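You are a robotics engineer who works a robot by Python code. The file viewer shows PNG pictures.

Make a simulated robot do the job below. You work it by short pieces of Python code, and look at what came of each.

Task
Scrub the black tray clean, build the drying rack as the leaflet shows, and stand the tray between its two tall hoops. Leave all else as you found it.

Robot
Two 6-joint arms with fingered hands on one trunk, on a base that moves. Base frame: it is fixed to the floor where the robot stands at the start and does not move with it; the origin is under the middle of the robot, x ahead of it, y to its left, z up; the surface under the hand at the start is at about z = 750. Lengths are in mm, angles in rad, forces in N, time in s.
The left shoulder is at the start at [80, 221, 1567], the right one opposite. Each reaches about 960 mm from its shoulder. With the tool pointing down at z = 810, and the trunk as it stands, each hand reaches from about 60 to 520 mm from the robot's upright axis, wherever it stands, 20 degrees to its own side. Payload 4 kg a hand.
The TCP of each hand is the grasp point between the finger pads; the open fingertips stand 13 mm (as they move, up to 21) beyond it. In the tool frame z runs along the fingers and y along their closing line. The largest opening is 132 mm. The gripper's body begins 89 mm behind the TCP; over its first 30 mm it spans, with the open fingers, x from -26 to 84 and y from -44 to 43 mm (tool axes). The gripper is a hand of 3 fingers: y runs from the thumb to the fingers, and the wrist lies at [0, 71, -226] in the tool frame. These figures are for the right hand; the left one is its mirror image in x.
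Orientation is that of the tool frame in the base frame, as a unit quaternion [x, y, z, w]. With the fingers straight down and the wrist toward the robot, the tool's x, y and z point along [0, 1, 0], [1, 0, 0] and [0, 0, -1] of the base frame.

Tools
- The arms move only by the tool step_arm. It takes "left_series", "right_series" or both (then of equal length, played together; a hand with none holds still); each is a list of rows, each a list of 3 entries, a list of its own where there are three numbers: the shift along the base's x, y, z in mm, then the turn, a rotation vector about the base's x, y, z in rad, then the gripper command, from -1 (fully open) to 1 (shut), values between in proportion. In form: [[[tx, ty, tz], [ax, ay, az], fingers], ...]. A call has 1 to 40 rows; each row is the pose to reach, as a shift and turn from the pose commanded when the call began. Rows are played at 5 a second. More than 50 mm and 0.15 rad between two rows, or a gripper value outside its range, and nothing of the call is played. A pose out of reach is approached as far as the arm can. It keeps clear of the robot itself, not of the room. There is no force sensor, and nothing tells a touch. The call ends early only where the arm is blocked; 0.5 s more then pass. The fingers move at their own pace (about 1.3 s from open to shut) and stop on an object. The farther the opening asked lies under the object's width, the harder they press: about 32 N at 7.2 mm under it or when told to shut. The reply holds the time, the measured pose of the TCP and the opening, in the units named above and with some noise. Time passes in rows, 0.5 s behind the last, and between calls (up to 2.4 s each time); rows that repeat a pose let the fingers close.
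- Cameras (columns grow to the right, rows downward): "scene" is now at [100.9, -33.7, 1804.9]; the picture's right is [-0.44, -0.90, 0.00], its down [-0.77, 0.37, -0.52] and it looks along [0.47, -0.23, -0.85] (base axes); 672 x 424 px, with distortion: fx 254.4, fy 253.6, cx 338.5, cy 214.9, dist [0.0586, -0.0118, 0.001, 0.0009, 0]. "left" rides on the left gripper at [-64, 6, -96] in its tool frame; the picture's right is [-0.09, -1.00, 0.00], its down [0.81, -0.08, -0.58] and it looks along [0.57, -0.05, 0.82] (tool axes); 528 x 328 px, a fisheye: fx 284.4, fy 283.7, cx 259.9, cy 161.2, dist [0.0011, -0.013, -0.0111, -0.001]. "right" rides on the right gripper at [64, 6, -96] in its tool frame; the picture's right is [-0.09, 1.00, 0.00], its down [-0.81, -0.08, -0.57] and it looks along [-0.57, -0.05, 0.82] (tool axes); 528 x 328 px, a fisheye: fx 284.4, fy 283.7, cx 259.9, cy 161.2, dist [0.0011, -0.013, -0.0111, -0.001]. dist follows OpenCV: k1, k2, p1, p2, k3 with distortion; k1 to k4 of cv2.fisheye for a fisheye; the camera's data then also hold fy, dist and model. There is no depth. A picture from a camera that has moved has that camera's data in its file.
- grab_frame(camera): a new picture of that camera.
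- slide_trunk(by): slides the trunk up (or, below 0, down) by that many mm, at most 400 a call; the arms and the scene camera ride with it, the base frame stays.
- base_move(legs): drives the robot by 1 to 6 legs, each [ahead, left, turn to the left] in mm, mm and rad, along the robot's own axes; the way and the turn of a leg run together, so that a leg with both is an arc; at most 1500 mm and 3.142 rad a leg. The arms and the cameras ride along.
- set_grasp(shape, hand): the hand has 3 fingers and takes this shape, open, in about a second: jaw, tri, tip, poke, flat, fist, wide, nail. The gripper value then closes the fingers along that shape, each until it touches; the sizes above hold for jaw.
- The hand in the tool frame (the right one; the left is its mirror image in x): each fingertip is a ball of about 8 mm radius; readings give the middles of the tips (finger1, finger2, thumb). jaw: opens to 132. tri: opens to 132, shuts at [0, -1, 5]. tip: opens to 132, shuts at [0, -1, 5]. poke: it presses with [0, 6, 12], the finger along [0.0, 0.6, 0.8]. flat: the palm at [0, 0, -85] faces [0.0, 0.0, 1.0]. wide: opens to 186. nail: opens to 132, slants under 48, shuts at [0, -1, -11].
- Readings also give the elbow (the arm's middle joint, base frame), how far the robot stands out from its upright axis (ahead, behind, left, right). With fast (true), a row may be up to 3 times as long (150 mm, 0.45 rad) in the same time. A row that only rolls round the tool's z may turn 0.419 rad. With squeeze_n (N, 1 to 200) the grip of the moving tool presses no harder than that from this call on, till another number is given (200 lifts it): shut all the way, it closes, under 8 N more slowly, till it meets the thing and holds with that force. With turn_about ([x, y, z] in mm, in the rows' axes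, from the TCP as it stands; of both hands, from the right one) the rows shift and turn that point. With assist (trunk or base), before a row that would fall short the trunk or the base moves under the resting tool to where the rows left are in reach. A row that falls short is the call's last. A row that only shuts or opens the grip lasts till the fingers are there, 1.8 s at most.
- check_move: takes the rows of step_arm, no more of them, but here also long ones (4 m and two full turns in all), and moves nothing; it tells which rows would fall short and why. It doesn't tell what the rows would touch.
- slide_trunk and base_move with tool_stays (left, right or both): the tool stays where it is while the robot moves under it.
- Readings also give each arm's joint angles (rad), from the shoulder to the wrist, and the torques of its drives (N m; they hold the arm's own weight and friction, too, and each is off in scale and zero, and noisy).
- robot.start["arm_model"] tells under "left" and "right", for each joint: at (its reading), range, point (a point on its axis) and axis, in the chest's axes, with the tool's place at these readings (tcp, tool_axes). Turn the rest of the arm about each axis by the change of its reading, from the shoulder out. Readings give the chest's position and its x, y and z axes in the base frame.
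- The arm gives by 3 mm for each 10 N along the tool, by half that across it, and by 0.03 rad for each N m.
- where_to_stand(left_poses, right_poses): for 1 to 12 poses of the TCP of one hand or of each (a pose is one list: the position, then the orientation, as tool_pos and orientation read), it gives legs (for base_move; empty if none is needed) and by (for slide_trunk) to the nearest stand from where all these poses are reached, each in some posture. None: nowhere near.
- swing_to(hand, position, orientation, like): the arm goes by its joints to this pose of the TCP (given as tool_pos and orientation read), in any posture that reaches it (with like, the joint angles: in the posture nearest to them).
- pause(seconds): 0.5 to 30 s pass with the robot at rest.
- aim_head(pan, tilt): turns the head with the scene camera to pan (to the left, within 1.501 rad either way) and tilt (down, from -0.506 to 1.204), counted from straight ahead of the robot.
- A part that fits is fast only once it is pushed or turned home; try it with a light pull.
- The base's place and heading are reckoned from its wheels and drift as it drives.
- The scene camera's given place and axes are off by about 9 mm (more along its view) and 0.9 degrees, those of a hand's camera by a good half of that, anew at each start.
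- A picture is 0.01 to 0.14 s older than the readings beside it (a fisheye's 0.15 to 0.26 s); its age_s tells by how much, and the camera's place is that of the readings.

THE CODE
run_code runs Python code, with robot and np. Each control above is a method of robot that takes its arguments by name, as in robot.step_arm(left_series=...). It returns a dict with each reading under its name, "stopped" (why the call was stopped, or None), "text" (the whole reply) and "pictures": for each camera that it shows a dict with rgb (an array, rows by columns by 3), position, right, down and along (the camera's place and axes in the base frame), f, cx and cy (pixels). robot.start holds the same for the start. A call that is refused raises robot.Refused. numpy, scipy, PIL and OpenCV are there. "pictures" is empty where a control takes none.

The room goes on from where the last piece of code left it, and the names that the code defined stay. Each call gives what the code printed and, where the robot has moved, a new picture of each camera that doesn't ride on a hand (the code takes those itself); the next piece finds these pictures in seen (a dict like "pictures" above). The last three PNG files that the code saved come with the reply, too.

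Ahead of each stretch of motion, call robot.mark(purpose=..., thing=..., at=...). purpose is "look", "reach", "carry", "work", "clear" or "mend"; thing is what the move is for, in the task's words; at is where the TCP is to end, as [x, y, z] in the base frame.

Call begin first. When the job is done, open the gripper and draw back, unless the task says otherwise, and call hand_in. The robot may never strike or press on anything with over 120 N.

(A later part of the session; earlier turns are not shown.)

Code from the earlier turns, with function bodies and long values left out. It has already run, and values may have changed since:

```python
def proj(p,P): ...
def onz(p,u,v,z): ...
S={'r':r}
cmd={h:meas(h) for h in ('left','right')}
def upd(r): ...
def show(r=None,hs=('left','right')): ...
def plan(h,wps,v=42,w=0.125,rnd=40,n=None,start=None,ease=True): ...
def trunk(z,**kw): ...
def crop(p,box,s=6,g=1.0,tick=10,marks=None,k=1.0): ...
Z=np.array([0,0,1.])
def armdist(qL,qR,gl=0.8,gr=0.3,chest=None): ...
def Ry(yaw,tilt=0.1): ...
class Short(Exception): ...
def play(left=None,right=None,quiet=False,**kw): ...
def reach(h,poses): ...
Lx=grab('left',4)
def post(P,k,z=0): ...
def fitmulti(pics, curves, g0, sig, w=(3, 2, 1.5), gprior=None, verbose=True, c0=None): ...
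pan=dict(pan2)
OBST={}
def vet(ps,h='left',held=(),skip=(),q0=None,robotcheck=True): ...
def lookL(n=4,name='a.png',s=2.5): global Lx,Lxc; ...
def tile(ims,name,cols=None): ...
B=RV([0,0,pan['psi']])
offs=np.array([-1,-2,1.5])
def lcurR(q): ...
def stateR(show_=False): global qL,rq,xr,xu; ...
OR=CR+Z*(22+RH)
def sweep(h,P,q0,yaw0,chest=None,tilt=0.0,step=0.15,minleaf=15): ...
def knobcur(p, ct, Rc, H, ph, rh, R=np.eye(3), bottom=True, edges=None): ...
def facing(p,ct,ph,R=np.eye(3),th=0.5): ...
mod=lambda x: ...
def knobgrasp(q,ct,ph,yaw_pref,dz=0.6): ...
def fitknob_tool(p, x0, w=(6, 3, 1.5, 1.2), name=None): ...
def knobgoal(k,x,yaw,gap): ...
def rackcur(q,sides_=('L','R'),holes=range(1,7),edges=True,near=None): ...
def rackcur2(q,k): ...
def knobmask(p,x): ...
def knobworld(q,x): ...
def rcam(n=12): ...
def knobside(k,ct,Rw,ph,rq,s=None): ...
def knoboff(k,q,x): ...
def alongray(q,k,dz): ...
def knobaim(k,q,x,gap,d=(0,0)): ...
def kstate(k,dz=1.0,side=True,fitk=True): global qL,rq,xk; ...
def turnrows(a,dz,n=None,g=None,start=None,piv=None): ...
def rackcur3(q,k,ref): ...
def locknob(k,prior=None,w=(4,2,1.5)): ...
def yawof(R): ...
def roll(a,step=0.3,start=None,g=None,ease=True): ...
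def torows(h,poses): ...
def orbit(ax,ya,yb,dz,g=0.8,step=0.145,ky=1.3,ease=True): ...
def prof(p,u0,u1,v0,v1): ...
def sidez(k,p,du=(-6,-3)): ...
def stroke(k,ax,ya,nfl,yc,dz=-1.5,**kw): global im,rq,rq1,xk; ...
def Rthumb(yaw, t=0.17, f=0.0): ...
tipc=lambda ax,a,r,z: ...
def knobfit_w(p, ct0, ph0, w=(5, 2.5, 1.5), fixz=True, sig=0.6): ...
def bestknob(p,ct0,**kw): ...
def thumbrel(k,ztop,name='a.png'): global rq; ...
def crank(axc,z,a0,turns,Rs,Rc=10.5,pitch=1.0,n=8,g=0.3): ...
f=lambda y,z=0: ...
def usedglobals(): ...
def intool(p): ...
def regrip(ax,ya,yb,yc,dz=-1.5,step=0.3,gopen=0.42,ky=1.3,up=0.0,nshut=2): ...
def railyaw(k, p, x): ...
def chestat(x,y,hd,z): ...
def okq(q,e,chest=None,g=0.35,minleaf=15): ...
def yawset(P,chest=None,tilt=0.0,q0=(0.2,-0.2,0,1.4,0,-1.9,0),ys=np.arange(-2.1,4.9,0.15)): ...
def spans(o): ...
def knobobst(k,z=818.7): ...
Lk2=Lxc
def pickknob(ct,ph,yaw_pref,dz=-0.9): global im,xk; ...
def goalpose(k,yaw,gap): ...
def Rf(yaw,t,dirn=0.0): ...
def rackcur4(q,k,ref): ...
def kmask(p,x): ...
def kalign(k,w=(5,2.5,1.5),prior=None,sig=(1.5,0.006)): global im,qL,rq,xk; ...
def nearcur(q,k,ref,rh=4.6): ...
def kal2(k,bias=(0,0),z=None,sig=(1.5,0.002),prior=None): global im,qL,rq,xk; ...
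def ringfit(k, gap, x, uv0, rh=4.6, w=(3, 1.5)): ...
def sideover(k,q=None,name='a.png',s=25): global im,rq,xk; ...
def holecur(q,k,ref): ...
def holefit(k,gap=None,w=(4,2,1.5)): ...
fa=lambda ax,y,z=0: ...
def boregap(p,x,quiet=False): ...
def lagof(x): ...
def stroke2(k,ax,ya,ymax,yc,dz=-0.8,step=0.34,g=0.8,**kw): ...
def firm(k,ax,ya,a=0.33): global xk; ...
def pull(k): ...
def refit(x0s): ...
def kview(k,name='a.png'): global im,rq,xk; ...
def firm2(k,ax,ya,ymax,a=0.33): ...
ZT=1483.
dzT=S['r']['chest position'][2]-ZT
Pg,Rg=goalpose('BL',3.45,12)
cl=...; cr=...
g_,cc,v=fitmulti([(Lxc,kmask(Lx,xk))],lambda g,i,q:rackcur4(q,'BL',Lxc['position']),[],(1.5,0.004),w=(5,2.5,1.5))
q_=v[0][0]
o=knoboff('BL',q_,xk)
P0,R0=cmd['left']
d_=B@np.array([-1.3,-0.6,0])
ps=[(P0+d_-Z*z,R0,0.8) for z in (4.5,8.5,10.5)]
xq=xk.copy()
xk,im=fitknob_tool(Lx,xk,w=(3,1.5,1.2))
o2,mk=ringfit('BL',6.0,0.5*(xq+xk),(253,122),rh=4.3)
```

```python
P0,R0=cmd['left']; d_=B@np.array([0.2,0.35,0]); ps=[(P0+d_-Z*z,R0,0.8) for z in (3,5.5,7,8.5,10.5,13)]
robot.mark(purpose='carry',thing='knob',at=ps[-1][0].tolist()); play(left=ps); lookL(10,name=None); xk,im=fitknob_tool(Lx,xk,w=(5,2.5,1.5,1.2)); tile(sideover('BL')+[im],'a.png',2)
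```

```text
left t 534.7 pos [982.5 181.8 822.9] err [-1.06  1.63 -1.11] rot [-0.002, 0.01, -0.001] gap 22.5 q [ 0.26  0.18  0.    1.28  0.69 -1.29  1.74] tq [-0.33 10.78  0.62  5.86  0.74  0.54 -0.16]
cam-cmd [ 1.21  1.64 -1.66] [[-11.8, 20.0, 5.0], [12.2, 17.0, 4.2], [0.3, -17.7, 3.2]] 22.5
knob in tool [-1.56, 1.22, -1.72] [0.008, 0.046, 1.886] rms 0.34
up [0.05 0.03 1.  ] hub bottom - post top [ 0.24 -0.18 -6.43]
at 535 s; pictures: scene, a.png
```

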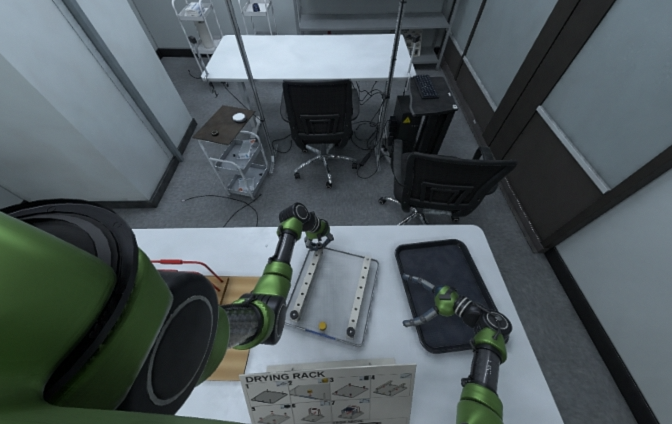

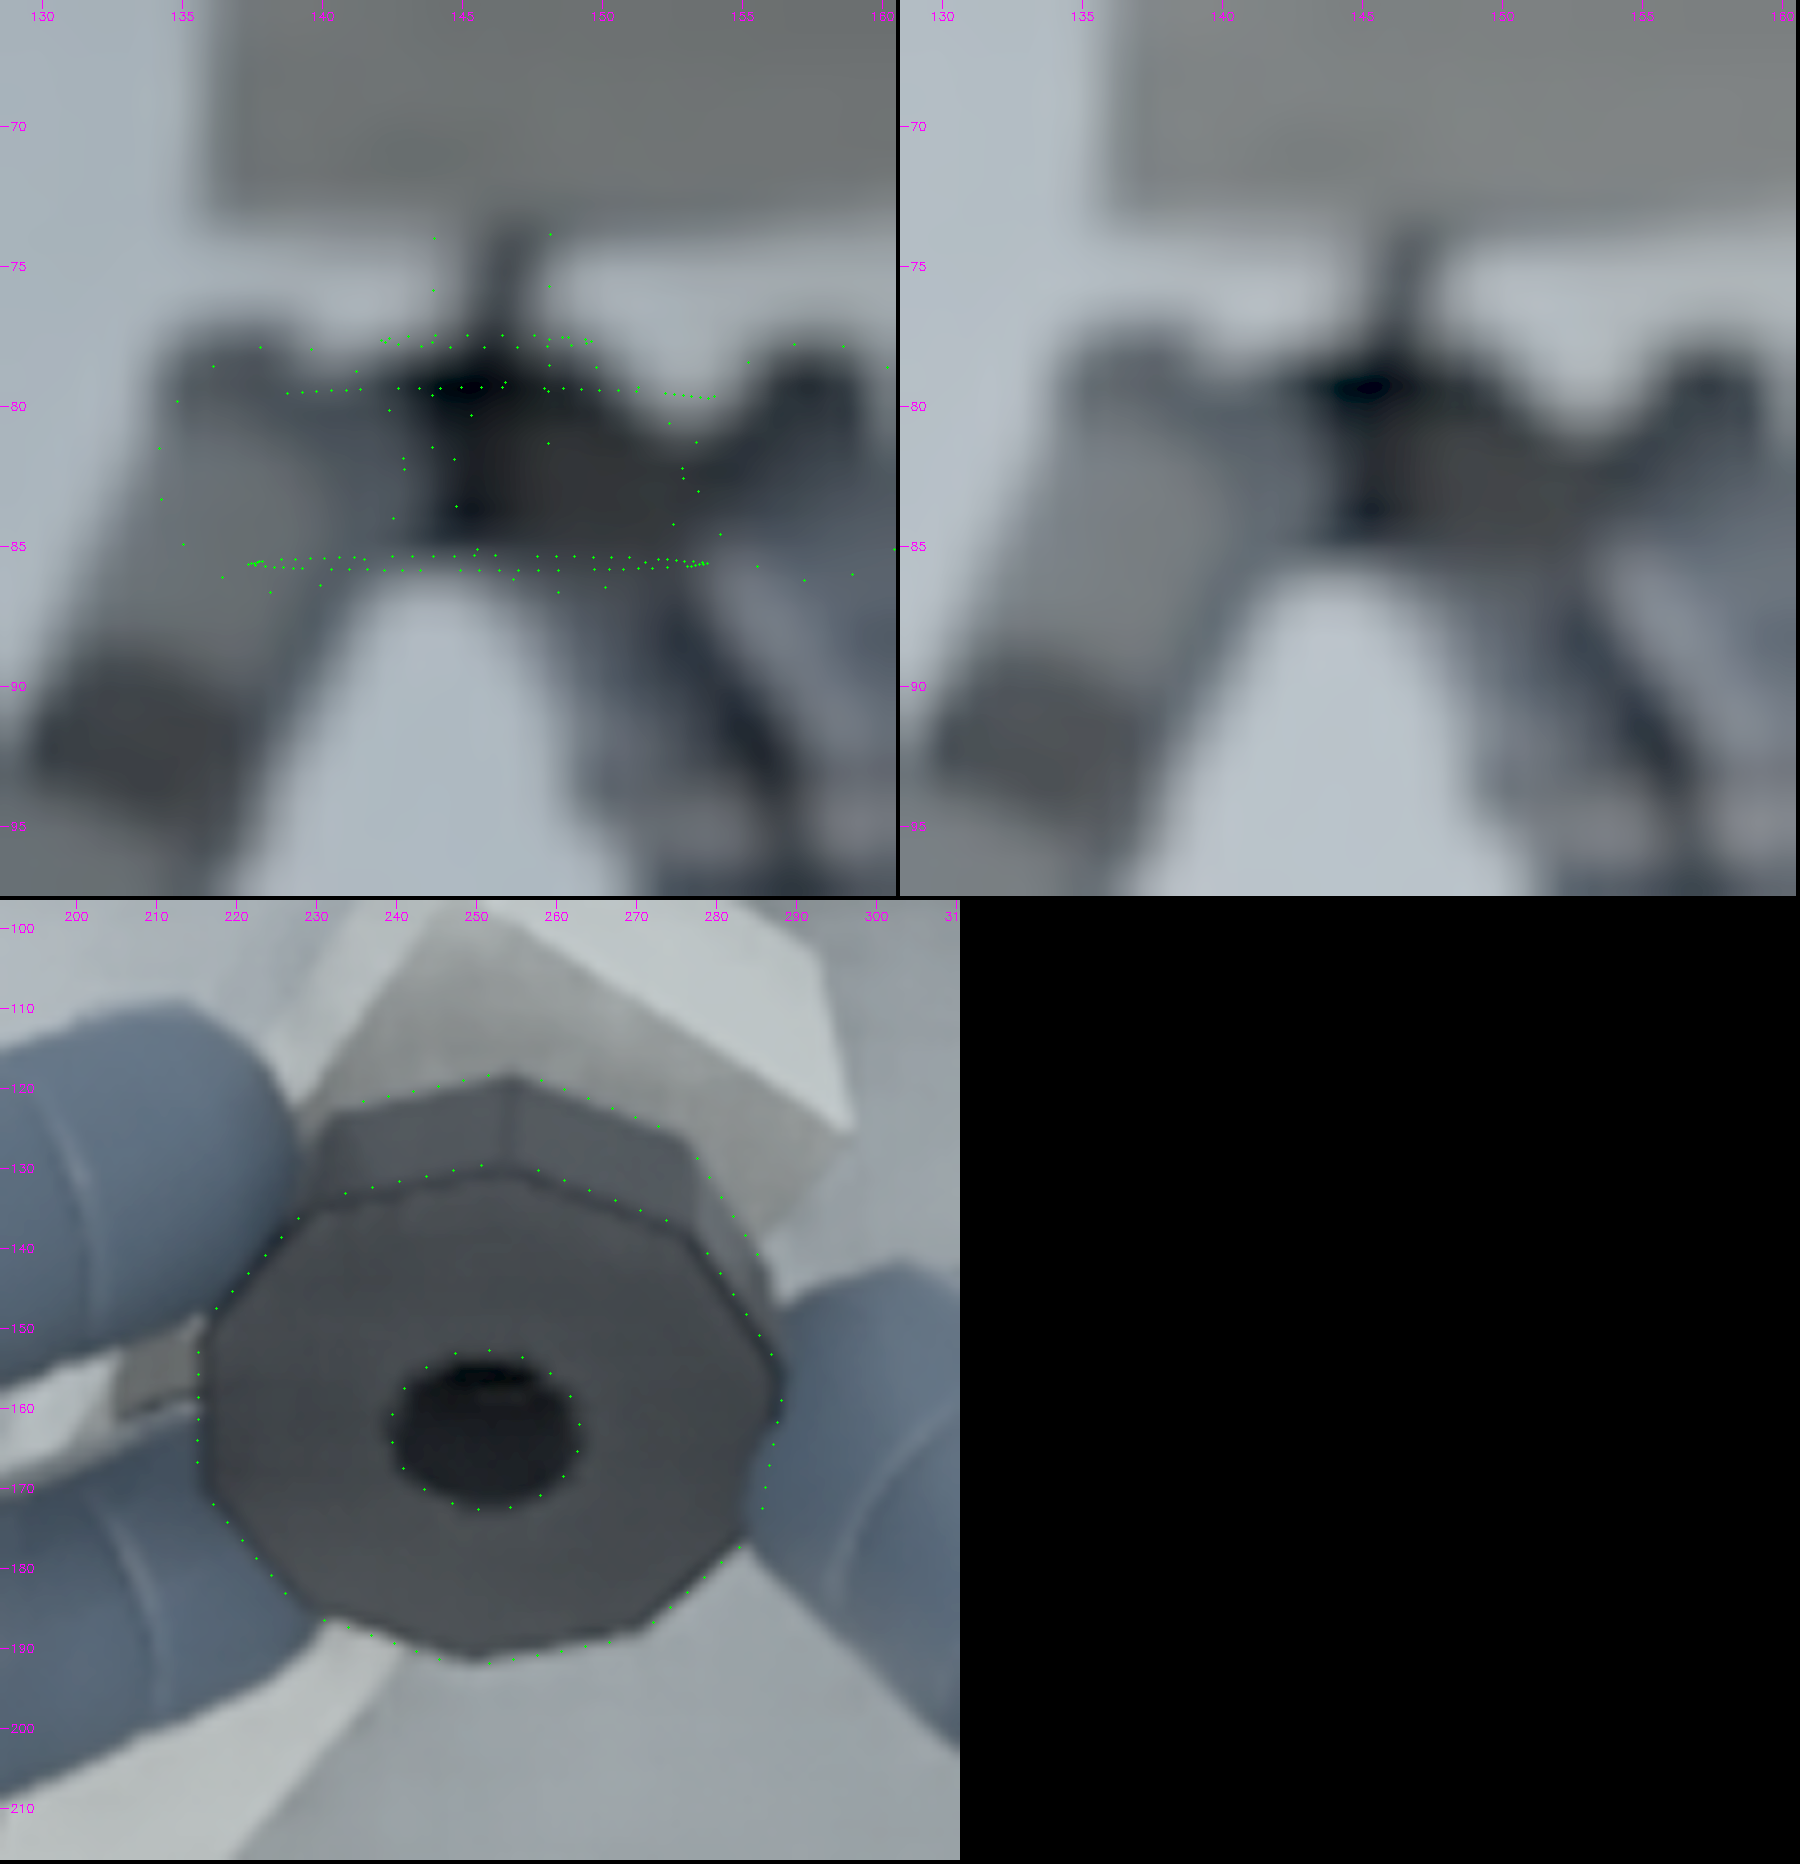

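```python
P0,R0=cmd['left']; kx=np.array([-1.3,1.4,0]); axB=P0+R0@kx; print(axB)
ps=[(P0-Z*2,R0,0.8)]+[(p+R@np.array([0,1.3,0])-R@(kx*(1-t)+np.array([-0.5,1.3,0])*t),R,g) for (p,R,g),t in zip(orbit(axB-Z*2,3.45,-1.4,-1.5,step=0.33),np.linspace(0,1,16))]
print(len(ps),yawof(ps[-1][1]))
if vet(ps,skip=('postBL','railL')):
    robot.mark(purpose='work',thing='knob',at=ps[-1][0].tolist()); play(left=ps); kview('BL')
```

```text
[984.37 181.9  824.01]
17 -1.3999999999999995
left rows 17 worst err 0.0 max jump 0.37 end [ 0.06  0.07  0.    1.4  -0.32 -0.84 -2.63] min [-0.03  0.07  0.    0.75 -0.7  -1.97 -2.63] max [ 0.26  0.52  0.    1.4   0.71 -0.84  1.74]
  leaf 48 arms 246 {} every row is in reach
left t 538.7 pos [986.5 183.  818.8] err [ 0.76  1.37 -1.71] rot [0.0, 0.0, 0.003] gap 21.9 q [ 0.07  0.07  0.    1.41 -0.32 -0.83 -2.63] tq [-0.36  8.64  0.61  5.92  0.14  1.08  0.05]
cam-cmd [ 1.48  0.51 -0.97] [[-11.8, 20.0, 5.0], [11.7, 16.1, 5.0], [-0.1, -17.0, 3.3]] 21.9
knob in tool [-1.44, 1.62, -2.04] [-0.027, 0.021, 1.963] rms 0.32
   post top under knob top 5.85 contrast 71 28
at 539 s; pictures: scene, a.png
```

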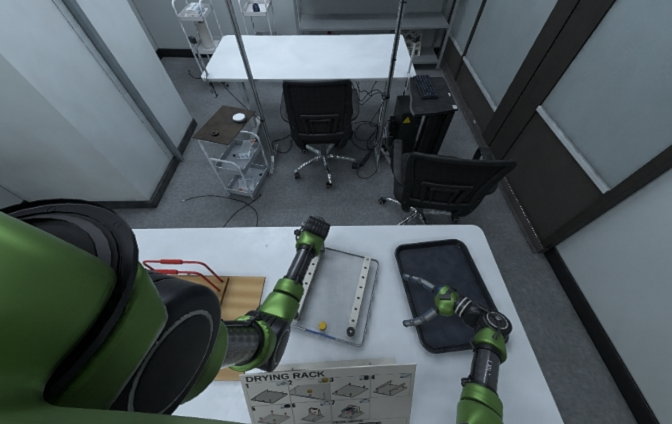

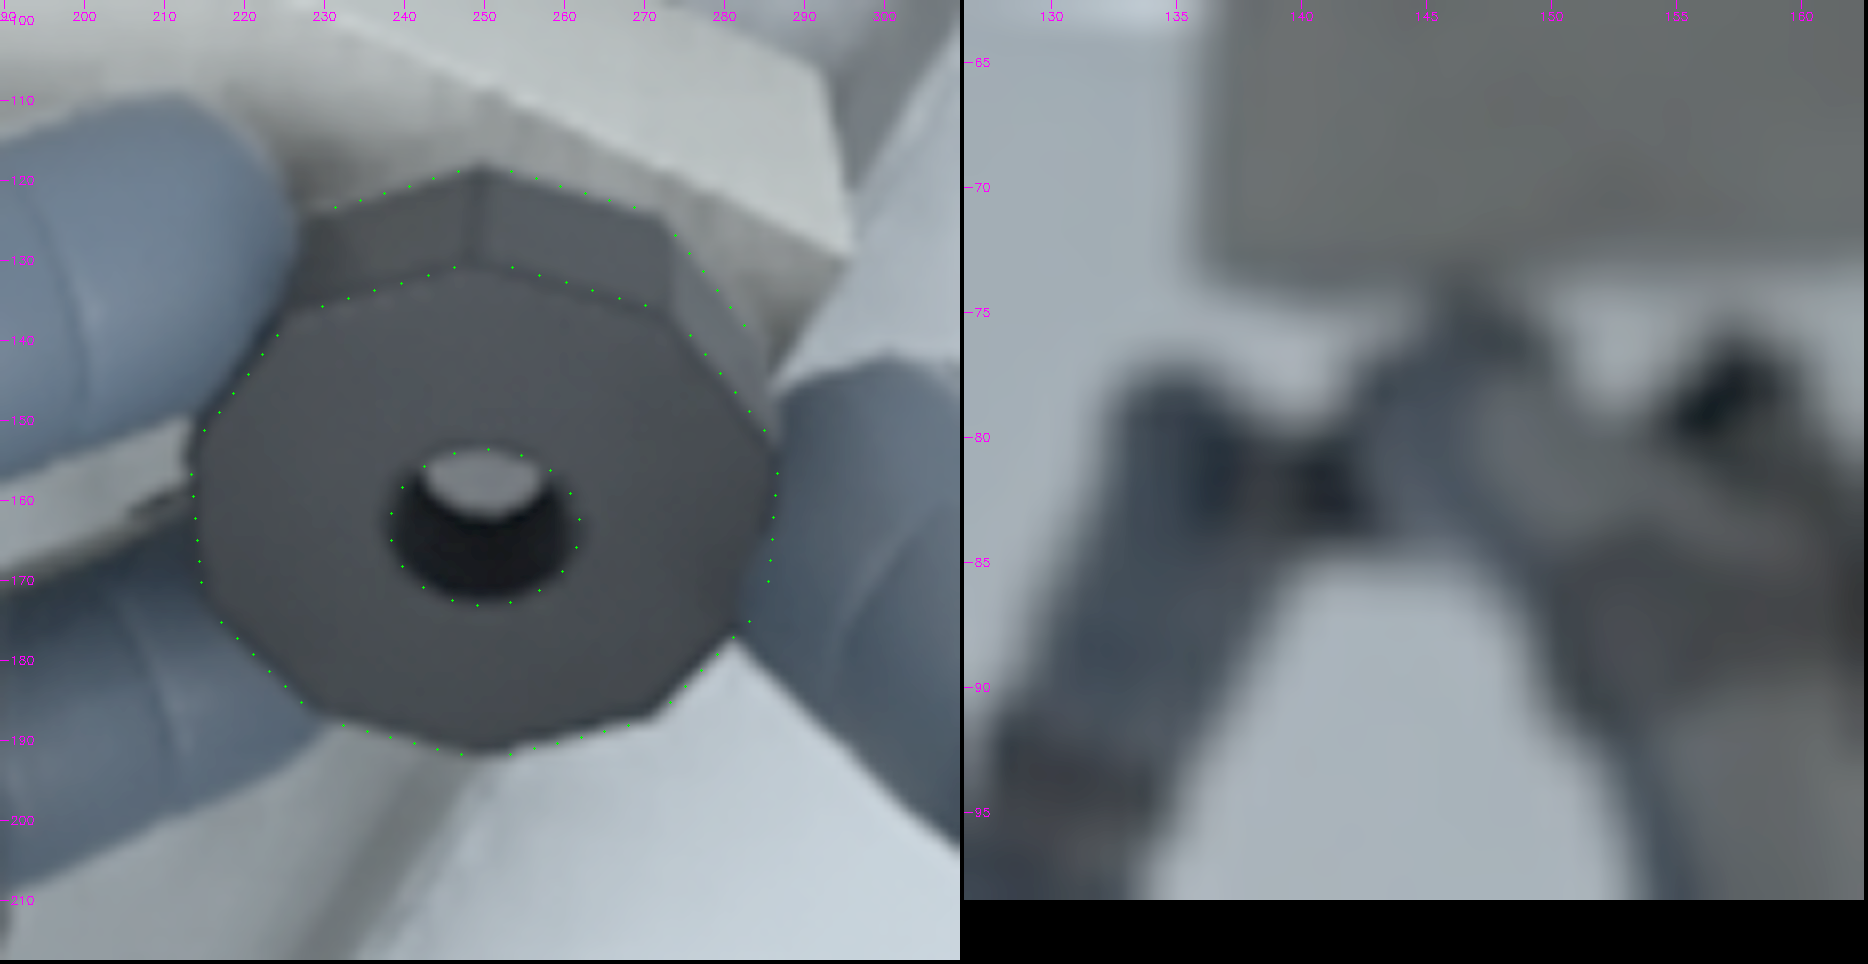

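```python
axB=np.array([984.3,182.2,823.2])
for i in range(3):
    d=stroke2('BL',axB-Z*0.9*i,-1.4,4.36,-1.4,dz=-0.6)
    if d is not None and d<2.4: break
```

```text
stroke 4.33 -> -1.4 rows 38 leaf 48
   t 547.9 [986.0, 182.8, 819.4] [0.77, 8.53, 0.57, 6.3, -0.58, 0.71, -0.15]
cam-cmd [ 0.84  0.94 -3.29] [[-12.0, 18.3, 5.8], [12.2, 16.3, 5.8], [-0.6, -18.0, 4.0]] 20.3
knob in tool [-0.39, 0.92, -0.83] [-0.02, 0.025, 1.988] rms 0.34
   post top under knob top 5.03 contrast 77 28
stroke 4.36 -> -1.4 rows 38 leaf 47
   t 557.8 [985.5, 185.6, 818.7] [-0.86, 8.87, 0.63, 6.67, 0.36, 0.88, 0.07]
cam-cmd [ 1.43  2.19 -2.63] [[-11.9, 18.2, 4.1], [11.6, 17.7, 5.7], [-0.4, -18.4, 2.7]] 23.7
knob in tool [0.63, 0.75, 0.1] [-0.03, 0.023, 1.917] rms 0.25
   post top under knob top 3.78 contrast 82 28
stroke 4.29 -> -1.4 rows 38 leaf 48
   t 567.9 [985.5, 184.3, 818.1] [-0.8, 8.84, 0.59, 6.63, 0.34, 0.86, 0.07]
cam-cmd [ 1.36  2.84 -2.42] [[-11.6, 16.8, 5.2], [11.6, 17.7, 5.7], [0.4, -17.7, 3.1]] 21.2
knob in tool [0.68, 0.84, 0.04] [-0.024, 0.023, 1.901] rms 0.26
   post top under knob top 2.69 contrast 94 29
at 568 s; pictures: scene, a.png
```

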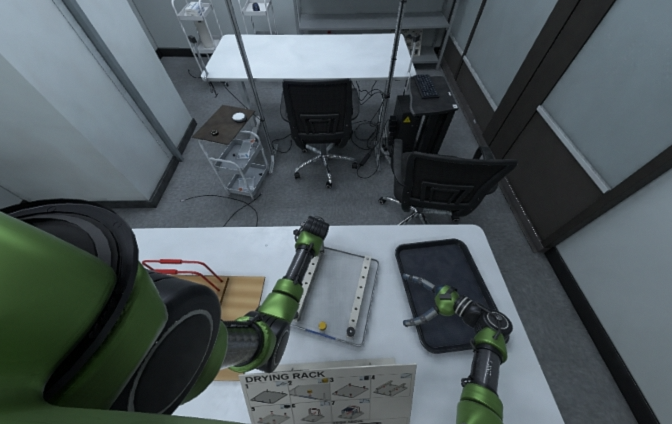

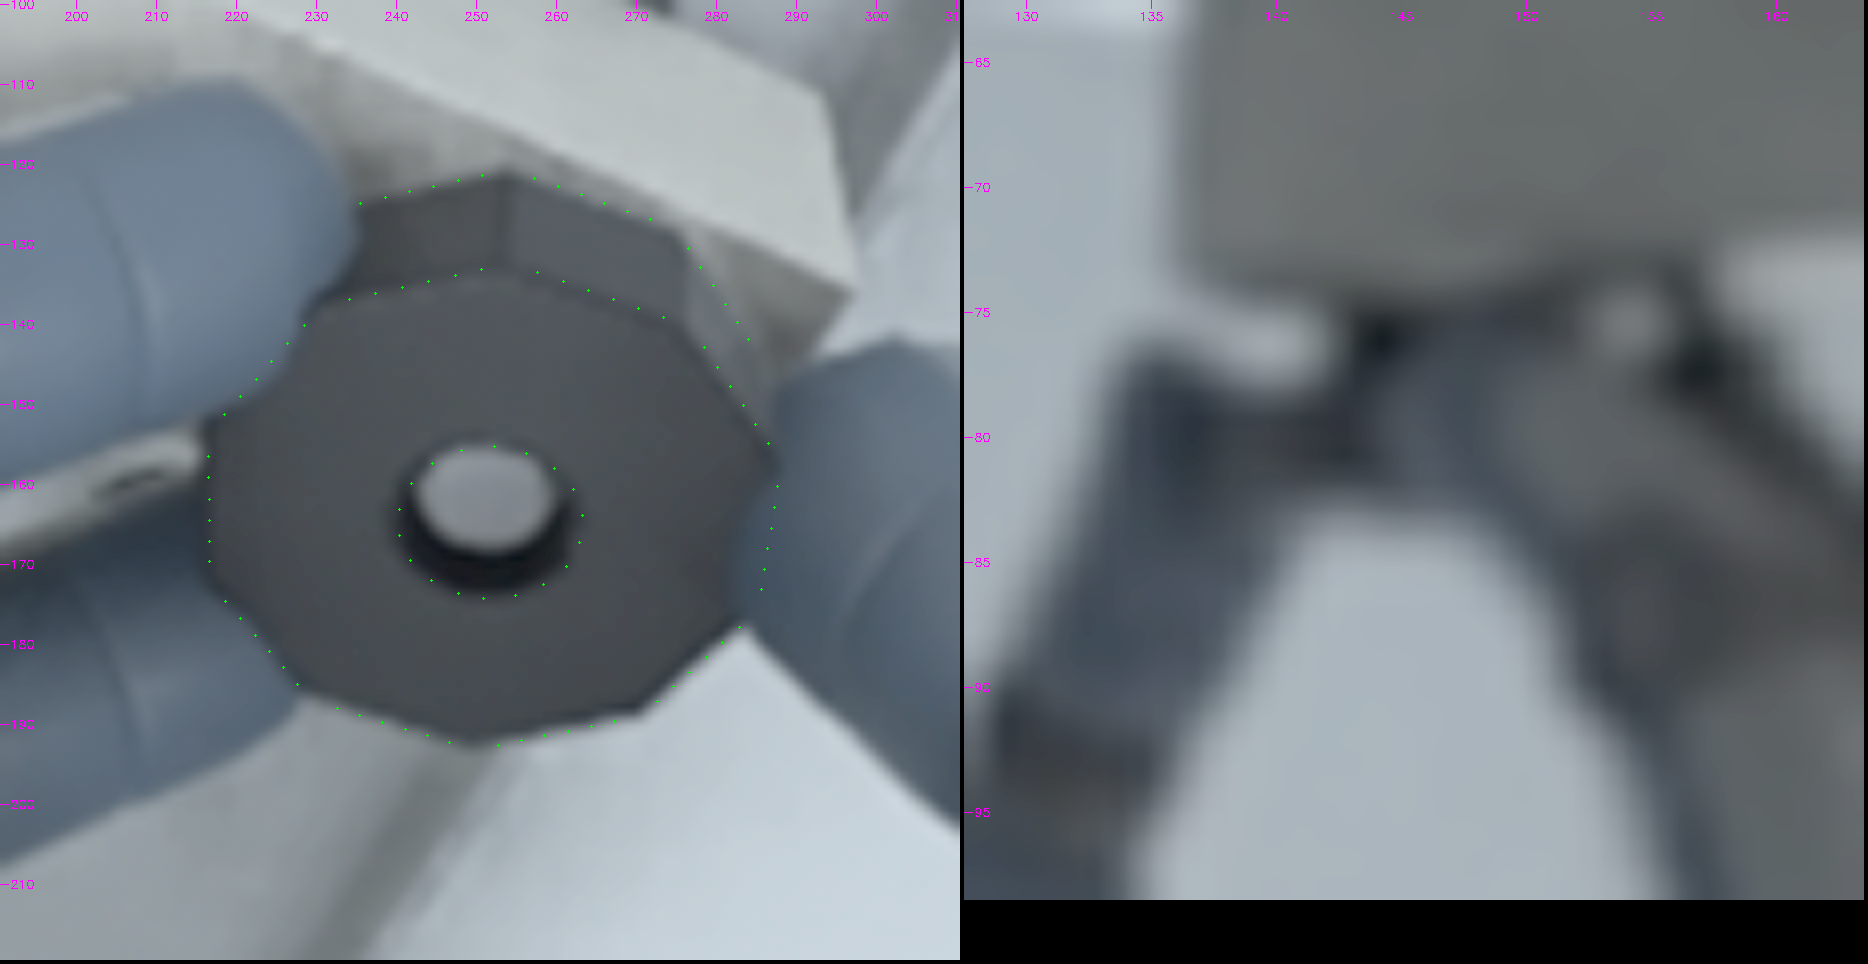

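```python
axB=np.array([984.3,182.2,820.7]); d=stroke2('BL',axB,-1.4,4.36,-0.55,dz=-0.2); print('lag',lagof(xk))
def firm(k,ax,ya,a=0.3):
    ph0=xk[5]; ps=[(fa(ax,ya),Ry(ya,0),0.95)]+orbit(ax,ya,ya-a,0,g=0.95,step=0.12,ease=False); t_=reach('left',ps)
    if not t_.startswith('every'): print(t_[:200]); raise Short('not played')
    robot.mark(purpose='work',thing='knob',at=ps[-1][0].tolist()); play(left=ps,squeeze_n=24); xk[5]=ph0+0.04; kview(k)
    l=(xk[5]-ph0+0.15)%(np.pi/5)-0.15; print('hand turned',a,'knob lagged',round(l,3)); return l
lag=firm('BL',axB-Z*0.2,-0.55)
```

```text
stroke 4.27 -> -0.55 rows 36 leaf 44
   t 577.4 [984.8, 186.5, 817.0] [-0.86, 8.15, 0.61, 4.36, -0.61, -0.59, -0.46]
cam-cmd [ 2.2   1.62 -3.83] [[-12.7, 18.4, 4.5], [12.2, 15.9, 4.1], [0.0, -18.1, 3.0]] 24.3
knob in tool [-0.69, 0.13, -0.58] [0.004, -0.006, 2.099] rms 0.41
   post top under knob top 1.78 contrast 145 45
lag 0.2144033233028424
left t 578.8 pos [987.8 182.7 817.9] err [ 2.52 -0.36 -2.6 ] rot [-0.007, 0.003, 0.008] gap 22.6 q [-0.01  0.14  0.    1.33 -0.63 -1.13 -1.96] tq [ 1.64  5.62  0.57  4.2  -1.43 -1.1  -0.67]
cam-cmd [ 4.02 -0.64 -3.05] [[-12.1, 19.1, 5.8], [11.5, 13.0, 4.3], [-0.4, -16.8, 2.1]] 22.6
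knob in tool [-3.55, 0.3, 0.29] [-0.024, 0.015, 2.423] rms 0.39
   post top under knob top 1.61 contrast 110 31
hand turned 0.3 knob lagged 0.324
at 579 s; pictures: scene, a.png
```

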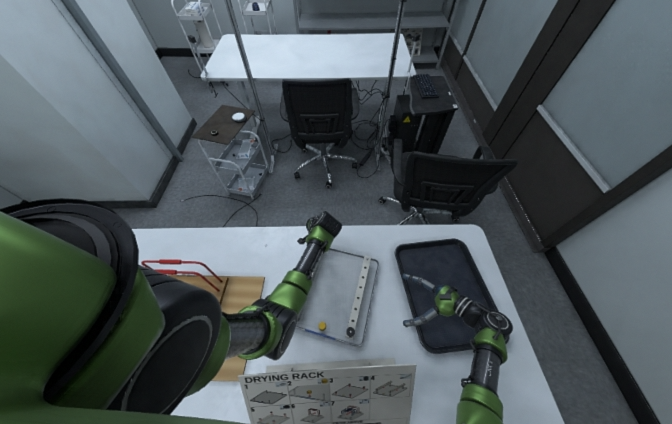

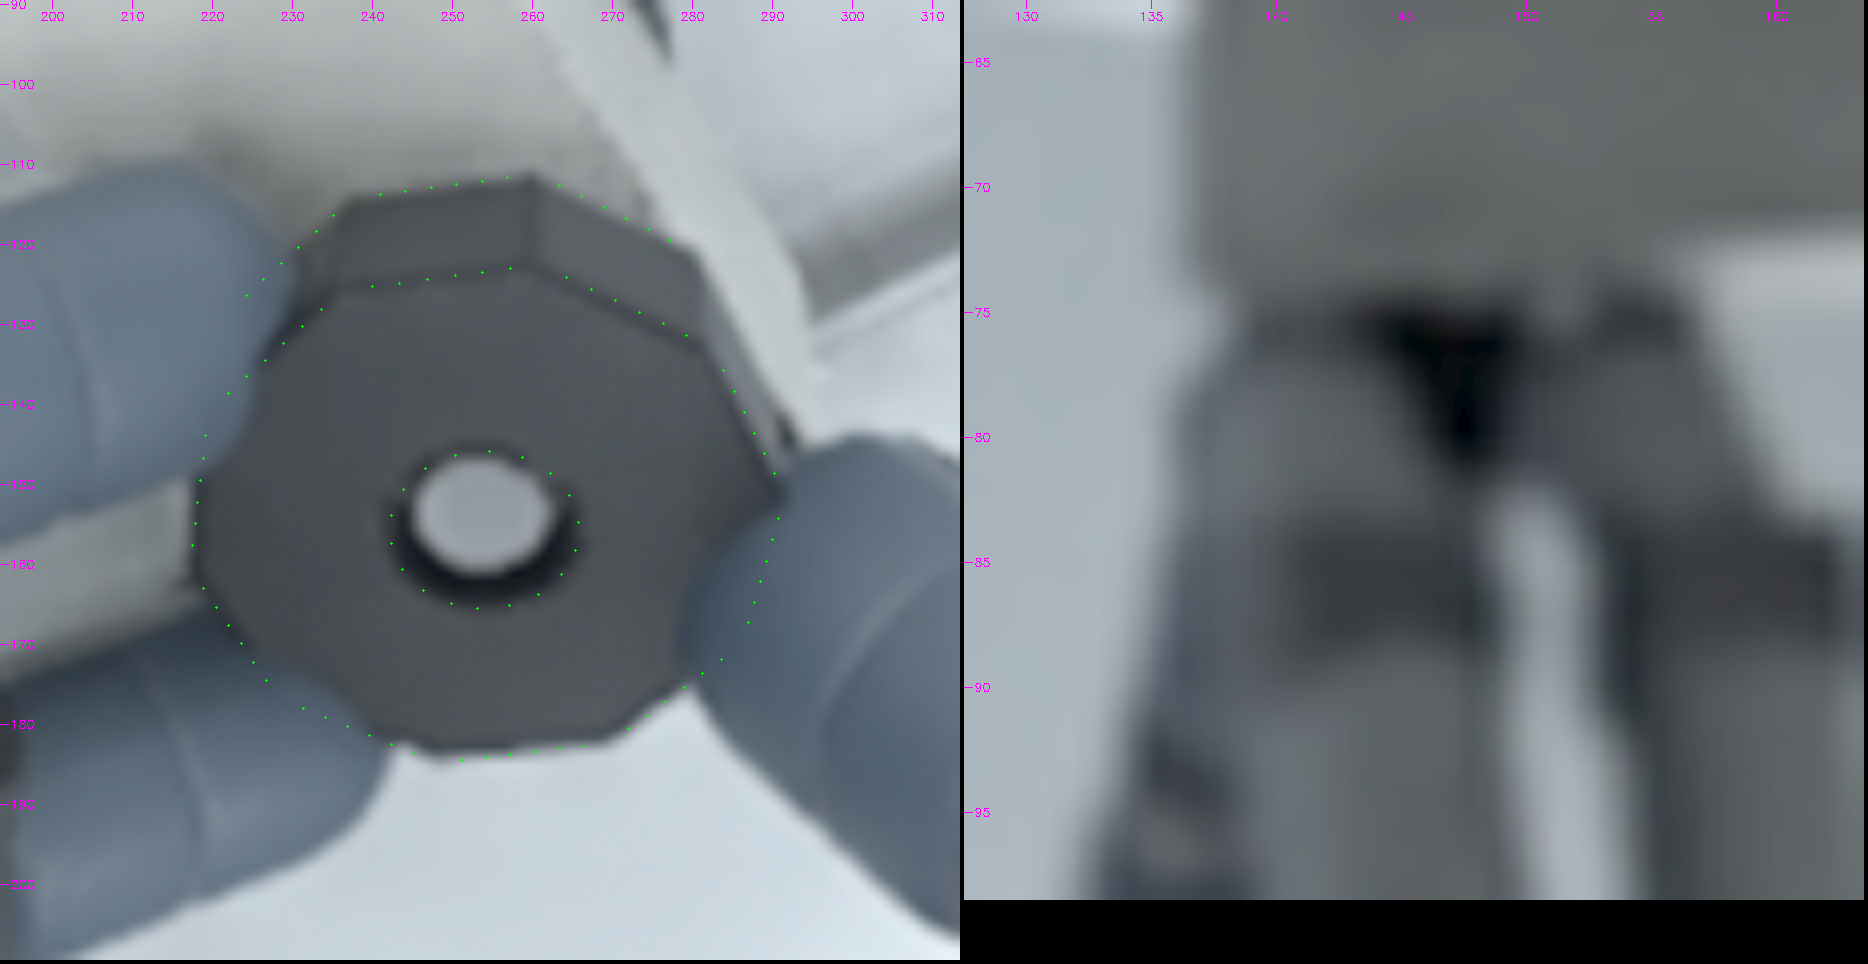

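```python
pull('BL'); d=boregap(Lx,xk,True); OBST['postBL']=knobobst('BL')
P0,R0=cmd['left']; k4=np.array(onz(Lk2,498,173,772.5)).ravel(); print(k4); k4=np.array([528,697,772.5]); st=(P0-Z*2,R0,0.35)
ps=[st]+plan('left',[(P0+Z*28,Ry(-0.65,0),0.35),((880,330,880),Rf(0.2,0.1),0.35),((730,430,905),Rf(0.65,0.2),0.35),((645,560,930),Rf(0.9,0.2,0.6),0.35),((540,680,915),Rf(0.9,0.08,0.9),0.35),(k4+Z*32+offs,Ry(0.8,0),0.35)],start=st,w=0.135)
if d<2.4 and vet(ps):
    robot.mark(purpose='reach',thing='knob',at=ps[-1][0].tolist()); play(left=ps); lookL(8)
```

```text
hand rose 1.2 of 4
cam-cmd [ 2.13  0.97 -7.3 ] [[-12.1, 19.1, 5.8], [12.5, 12.2, 3.5], [-0.4, -16.8, 2.1]] 22.5
knob in tool [-3.81, 0.36, 0.51] [-0.027, -0.004, 2.363] rms 0.35
   post top under knob top 1.52 contrast 111 36
[528.37 700.66 772.5 ]
left rows 24 worst err 0.0 max jump 0.15 end [ 1.7   0.07  0.    1.38 -0.63 -1.07 -2.  ] min [-0.03 -0.38  0.    1.32 -0.7  -1.69 -2.04] max [ 1.7   0.15  0.    2.11 -0.57 -1.07 -1.41]
  leaf 25 arms 229 {'hoop0': (25, 14), 'hoop1': (26, 14), 'postBL': (6, 0), 'railL': (7, 0)} every row is in reach
left t 585.2 pos [526.3 696.2 803.3] err [-0.7  1.2 -2.7] rot [0.004, -0.009, 0.004] gap 42.0 q [ 1.71  0.07  0.    1.36 -0.62 -1.06 -2.  ] tq [-0.55  7.54  0.56  5.34 -0.57  0.29 -0.03]
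cam-cmd [ 1.22  1.74 -2.  ] [[-11.9, 28.6, 4.8], [11.4, 29.3, 5.2], [0.0, -30.4, 4.2]] 42.0
at 585 s; pictures: scene, a.png
```

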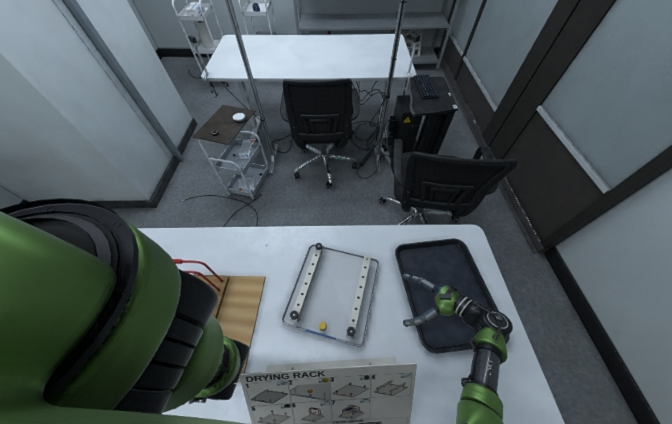

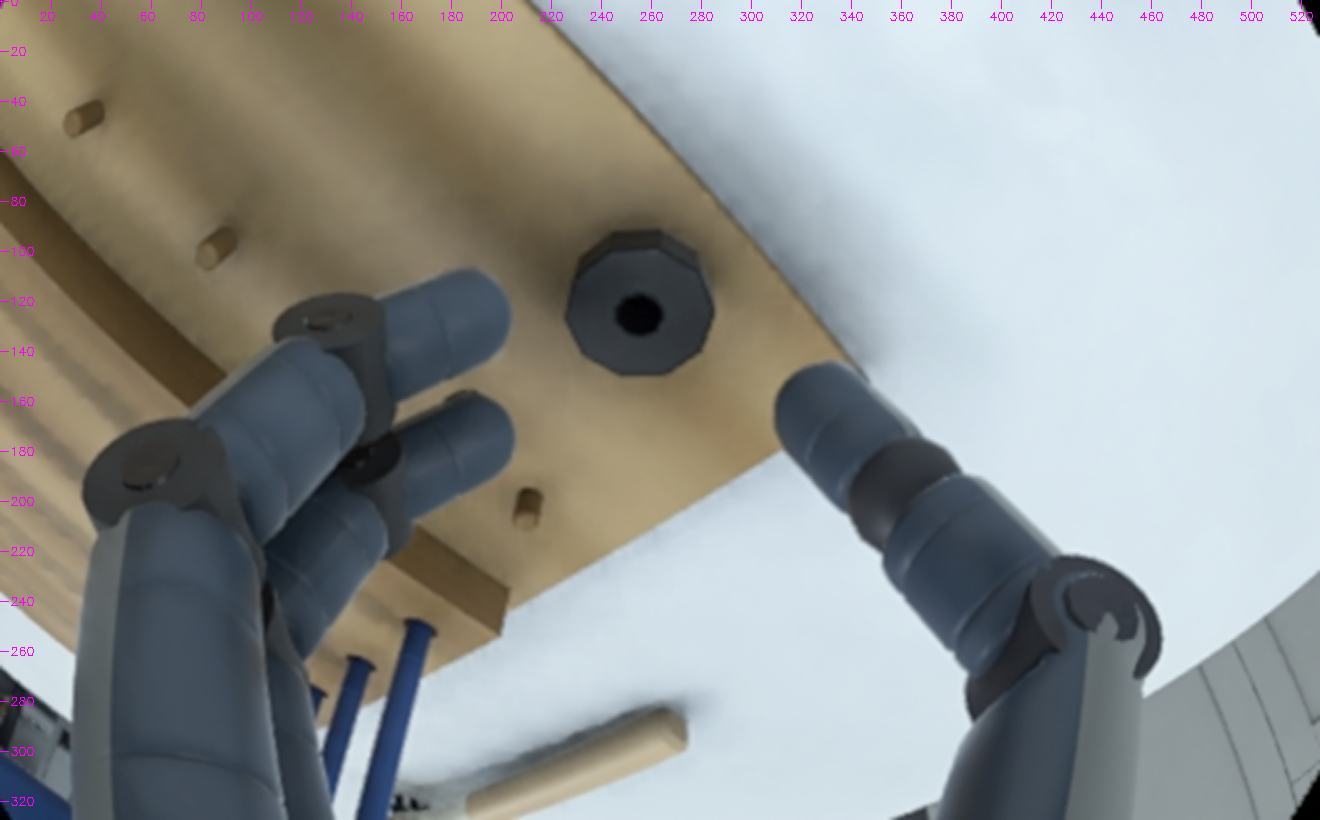

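```python
Lk4=Lxc
r_=bestknob(Lxc,np.array(onz(Lxc,255.5,125,772.5)).ravel(),fixz=False); print(r_[0],r_[1],r_[3]); r_=knobfit_w(Lxc,np.r_[r_[0][:2],0.5*(r_[0][2]+772.3)],r_[1])
if r_[3]<0.5: yk=pickknob(r_[0],r_[1],0.95,dz=-0.6)
```

```text
[527.76 695.98 774.34] 0.021672318676931177 0.3319097973990641
[525.61 694.94 774.94] 1.2553721972352616
left rows 9 worst err 0.0 max jump 0.12 end [ 1.67  0.19  0.    1.13 -0.73 -1.29 -1.51] min [ 1.67  0.08  0.    1.13 -0.73 -1.31 -1.92] max [ 1.69  0.19  0.    1.35 -0.66 -1.11 -1.51]
  leaf 41 arms 305 {} every row is in reach
left t 588.9 pos [524.9 697.1 772.5] err [-0.71  2.16 -2.44] rot [0.005, -0.005, -0.005] gap 23.6 q [ 1.68  0.19  0.    1.11 -0.73 -1.27 -1.52] tq [-0.11  8.22  0.58  4.75 -0.59 -0.02 -0.06]
cam-cmd [ 0.55  1.3  -1.67] [[-12.4, 19.1, 4.7], [12.0, 18.7, 5.1], [0.1, -18.1, 3.3]] 23.6
knob in tool [0.1, 1.98, -1.31] [0.045, -0.019, 1.852] rms 0.27
at 589 s; pictures: scene, a.png
```

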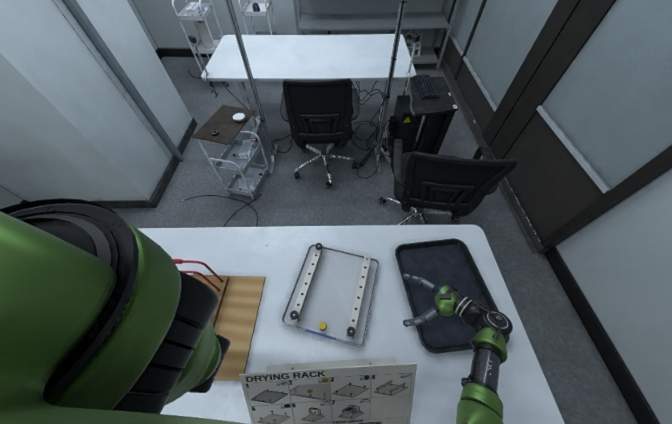

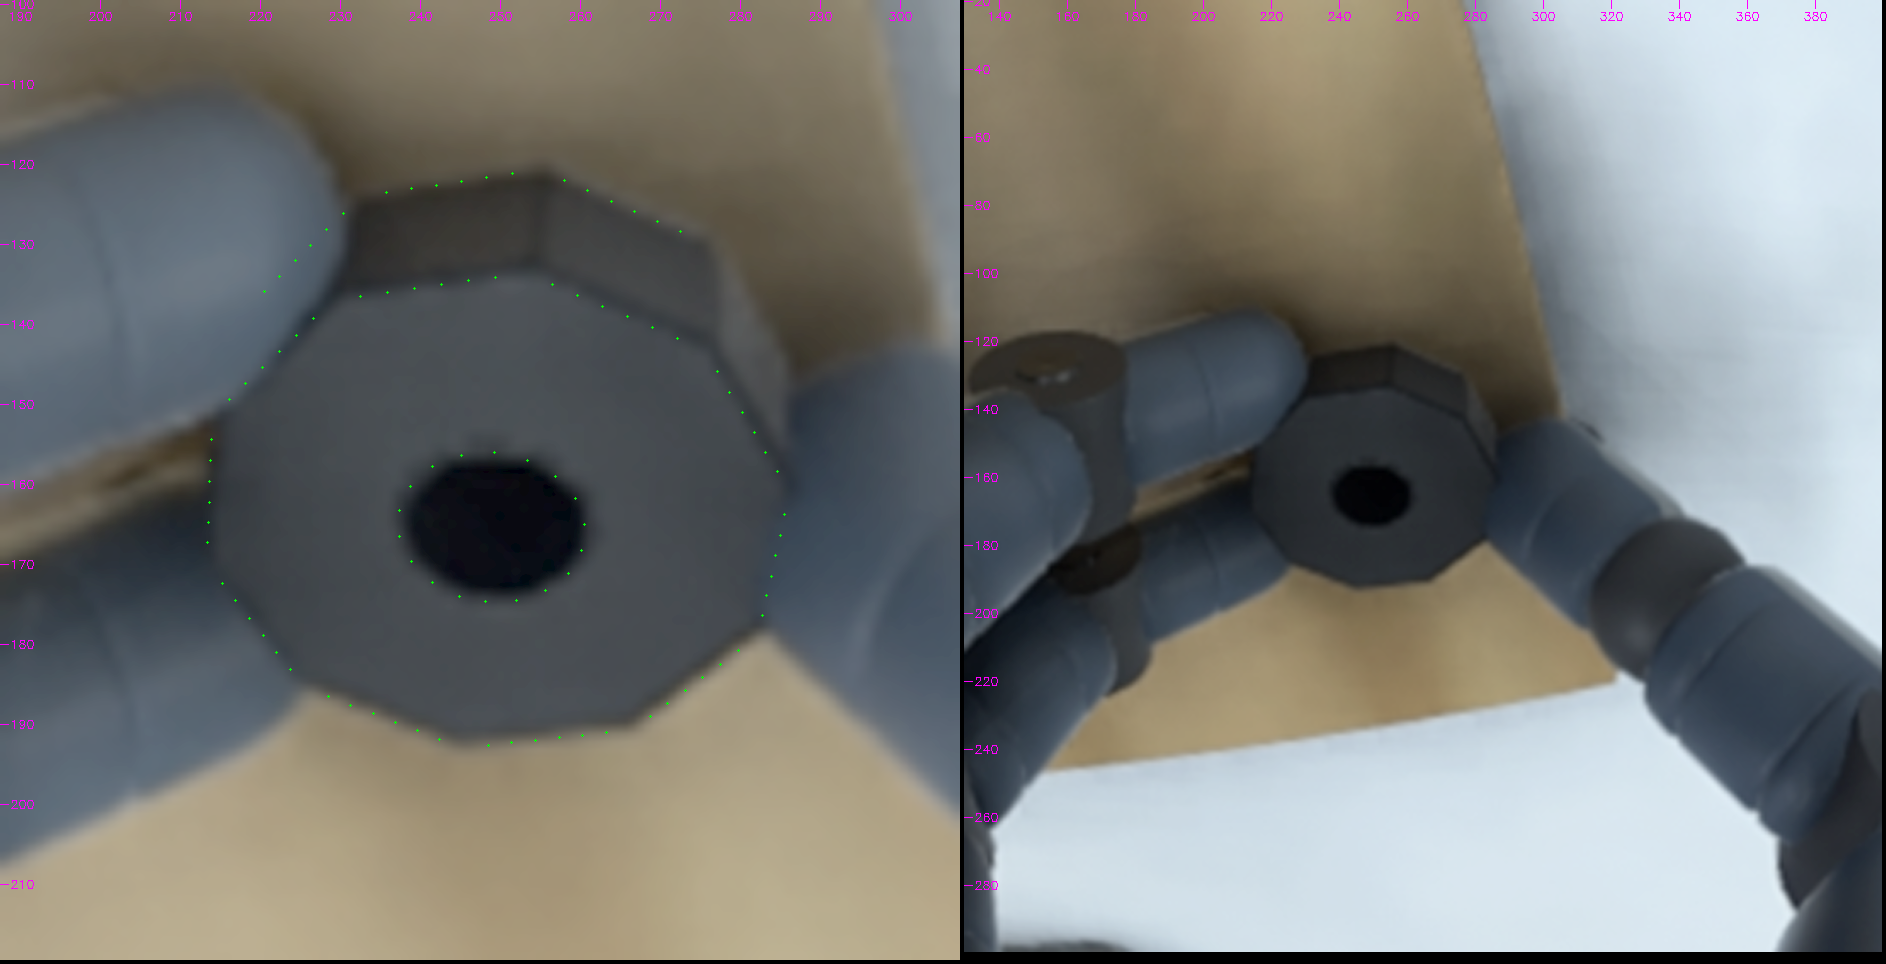

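```python
print(S['r']['chest position'])
o=yawset(np.r_[post(pan,'BR')[:2],821.],None,q0=(0,-0.3,0,0.8,0,-1.2,0)); print(spans(o)); print([(y,round(o[y][1][3],2),int(armdist(o[y][1],S['r']['right_joint angles'],0.4,-1))) for y in sorted(o)[::3]])
P0,R0=cmd['left']; Pg,Rg=goalpose('BR',3.1,14)
ps=plan('left',[(P0+[4,-6,100],Rf(1.2,0.03,0.9),0.8),((585,640,928),Rf(1.1,0.16,0.8),0.8),((660,520,930),Rf(1.1,0.24,0.5),0.8),((760,380,890),Rf(1.3,0.3,0.2),0.8),((880,170,868),Rf(2.2,0.25,-0.1),0.8),(Pg+[-8,18,8],Rg,0.8),(Pg,Rg,0.8)],w=0.138)
ok=vet(ps); print(len(ps))
```

```text
[389.1, 60.0, 1486.4]
[(4.8, 4.8)]
[(np.float64(-2.1), np.float64(0.04), 119), (np.float64(-1.65), np.float64(0.04), 96), (np.float64(-1.2), np.float64(0.04), 79), (np.float64(-0.75), np.float64(0.04), 82), (np.float64(-0.3), np.float64(0.04), 87), (np.float64(0.15), np.float64(0.04), 76), (np.float64(0.6), np.float64(0.04), 61), (np.float64(1.05), np.float64(0.21), 62), (np.float64(1.5), np.float64(0.04), 82), (np.float64(1.95), np.float64(0.04), 98), (np.float64(2.4), np.float64(0.04), 97), (np.float64(2.85), np.float64(0.04), 111), (np.float64(3.3), np.float64(0.04), 125), (np.float64(3.75), np.float64(0.04), 128), (np.float64(4.2), np.float64(0.04), 132), (np.float64(4.65), np.float64(0.04), 95)]
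left rows 27 worst err 20.3 max jump 0.24 end [-0.17  0.26  0.    1.24  0.67 -1.26  1.83] min [-0.17 -0.36  0.    1.24 -0.71 -2.   -1.76] max [ 1.67  0.26  0.    2.12  0.67 -1.26  1.83]
  leaf 20 arms 95 {'hoop0': (29, 7), 'postBR': (14, 26), 'railR': (27, 26)} left hand would fall short: row 14, 15, 16, 17, 18, 19, 20, 21, 22, 23, 24, 25, 26, 27 (row 14: joint 5 at its end (1 is at the shoulder); short by 34.0 mm and 0.122 rad; another posture of the arm reaches the last pose; with assi
27
at 589 s; pictures: scene
```

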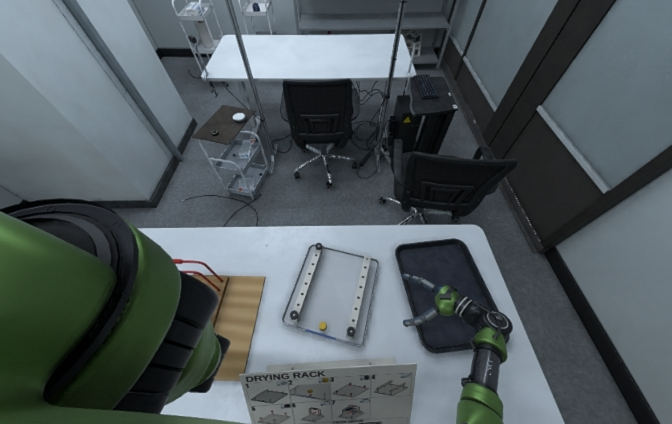

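```python
dzT=16.; Pg,Rg=goalpose('BR',3.1,12)
ps=plan('left',[(P0+[4,-6,100],Rf(1.2,0.03,0.9),0.8),((585,640,928),Rf(1.05,0.16,0.8),0.8),((660,520,930),Rf(0.9,0.22,0.5),0.8),((770,380,890),Rf(0.8,0.25,0.2),0.8),((915,170,868),Rf(1.6,0.25,-0.1),0.8),(Pg+Z*dzT,Rg,0.8)],w=0.138)
if vet(ps):
    robot.mark(purpose='carry',thing='knob',at=Pg.tolist()); play(left=ps); cl=(cmd['left'][0].copy(),cmd['left'][1].copy()); cr=(cmd['right'][0].copy(),cmd['right'][1].copy())
    r=upd(robot.slide_trunk(by=-dzT,tool_stays='right')); cmd['left']=(cl[0]-Z*dzT,cl[1]); cmd['right']=cr; show(r,['left','right']); print(r['chest position']); lookL(10,name=None)
    xk,im=refit([np.r_[0,1.5,-0.5,0,0,1.9]])
    g_,cc,v=fitmulti([(Lxc,kmask(Lx,xk))],lambda g,i,q:rackcur4(q,'BR',Lxc['position']),[],(1.5,0.004),w=(5,2.5,1.5)); q_=v[0][0]; q_['cmd']=cmd['left']; print(np.round(cc[0],4).tolist()); o=knoboff('BR',q_,xk)
    o2,mk=ringfit('BR',o[2],xk,proj(q_,np.r_[post(pan,'BR')[:2],OR[2]])[0],rh=4.3)
    tile(sideover('BR',q_)+[crop(q_,(140,10,380,320),3,.9,20,marks=v[0][1]),crop(Lx,(225,90,285,150),15,.9,5,marks=mk)],'a.png',2)
```

```text
left rows 31 worst err 24.0 max jump 0.22 end [-0.17  0.25  0.    1.29  0.66 -1.3   1.86] min [-0.17 -0.39  0.    1.24 -0.71 -2.   -1.79] max [ 1.67  0.25  0.    2.13  0.67 -1.3   1.86]
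  leaf 24 arms 96 {'hoop0': (30, 7), 'postBR': (24, 28)} left hand would fall short: row 15, 16, 17, 18, 19, 20, 21, 22, 23, 24, 25, 26, 27, 28, 29, 30, 31 (row 15: joint 5 at its end (1 is at the shoulder); short by 11.0 mm and 0.035 rad; another posture of the arm reaches the last pos
at 589 s; pictures: scene
```

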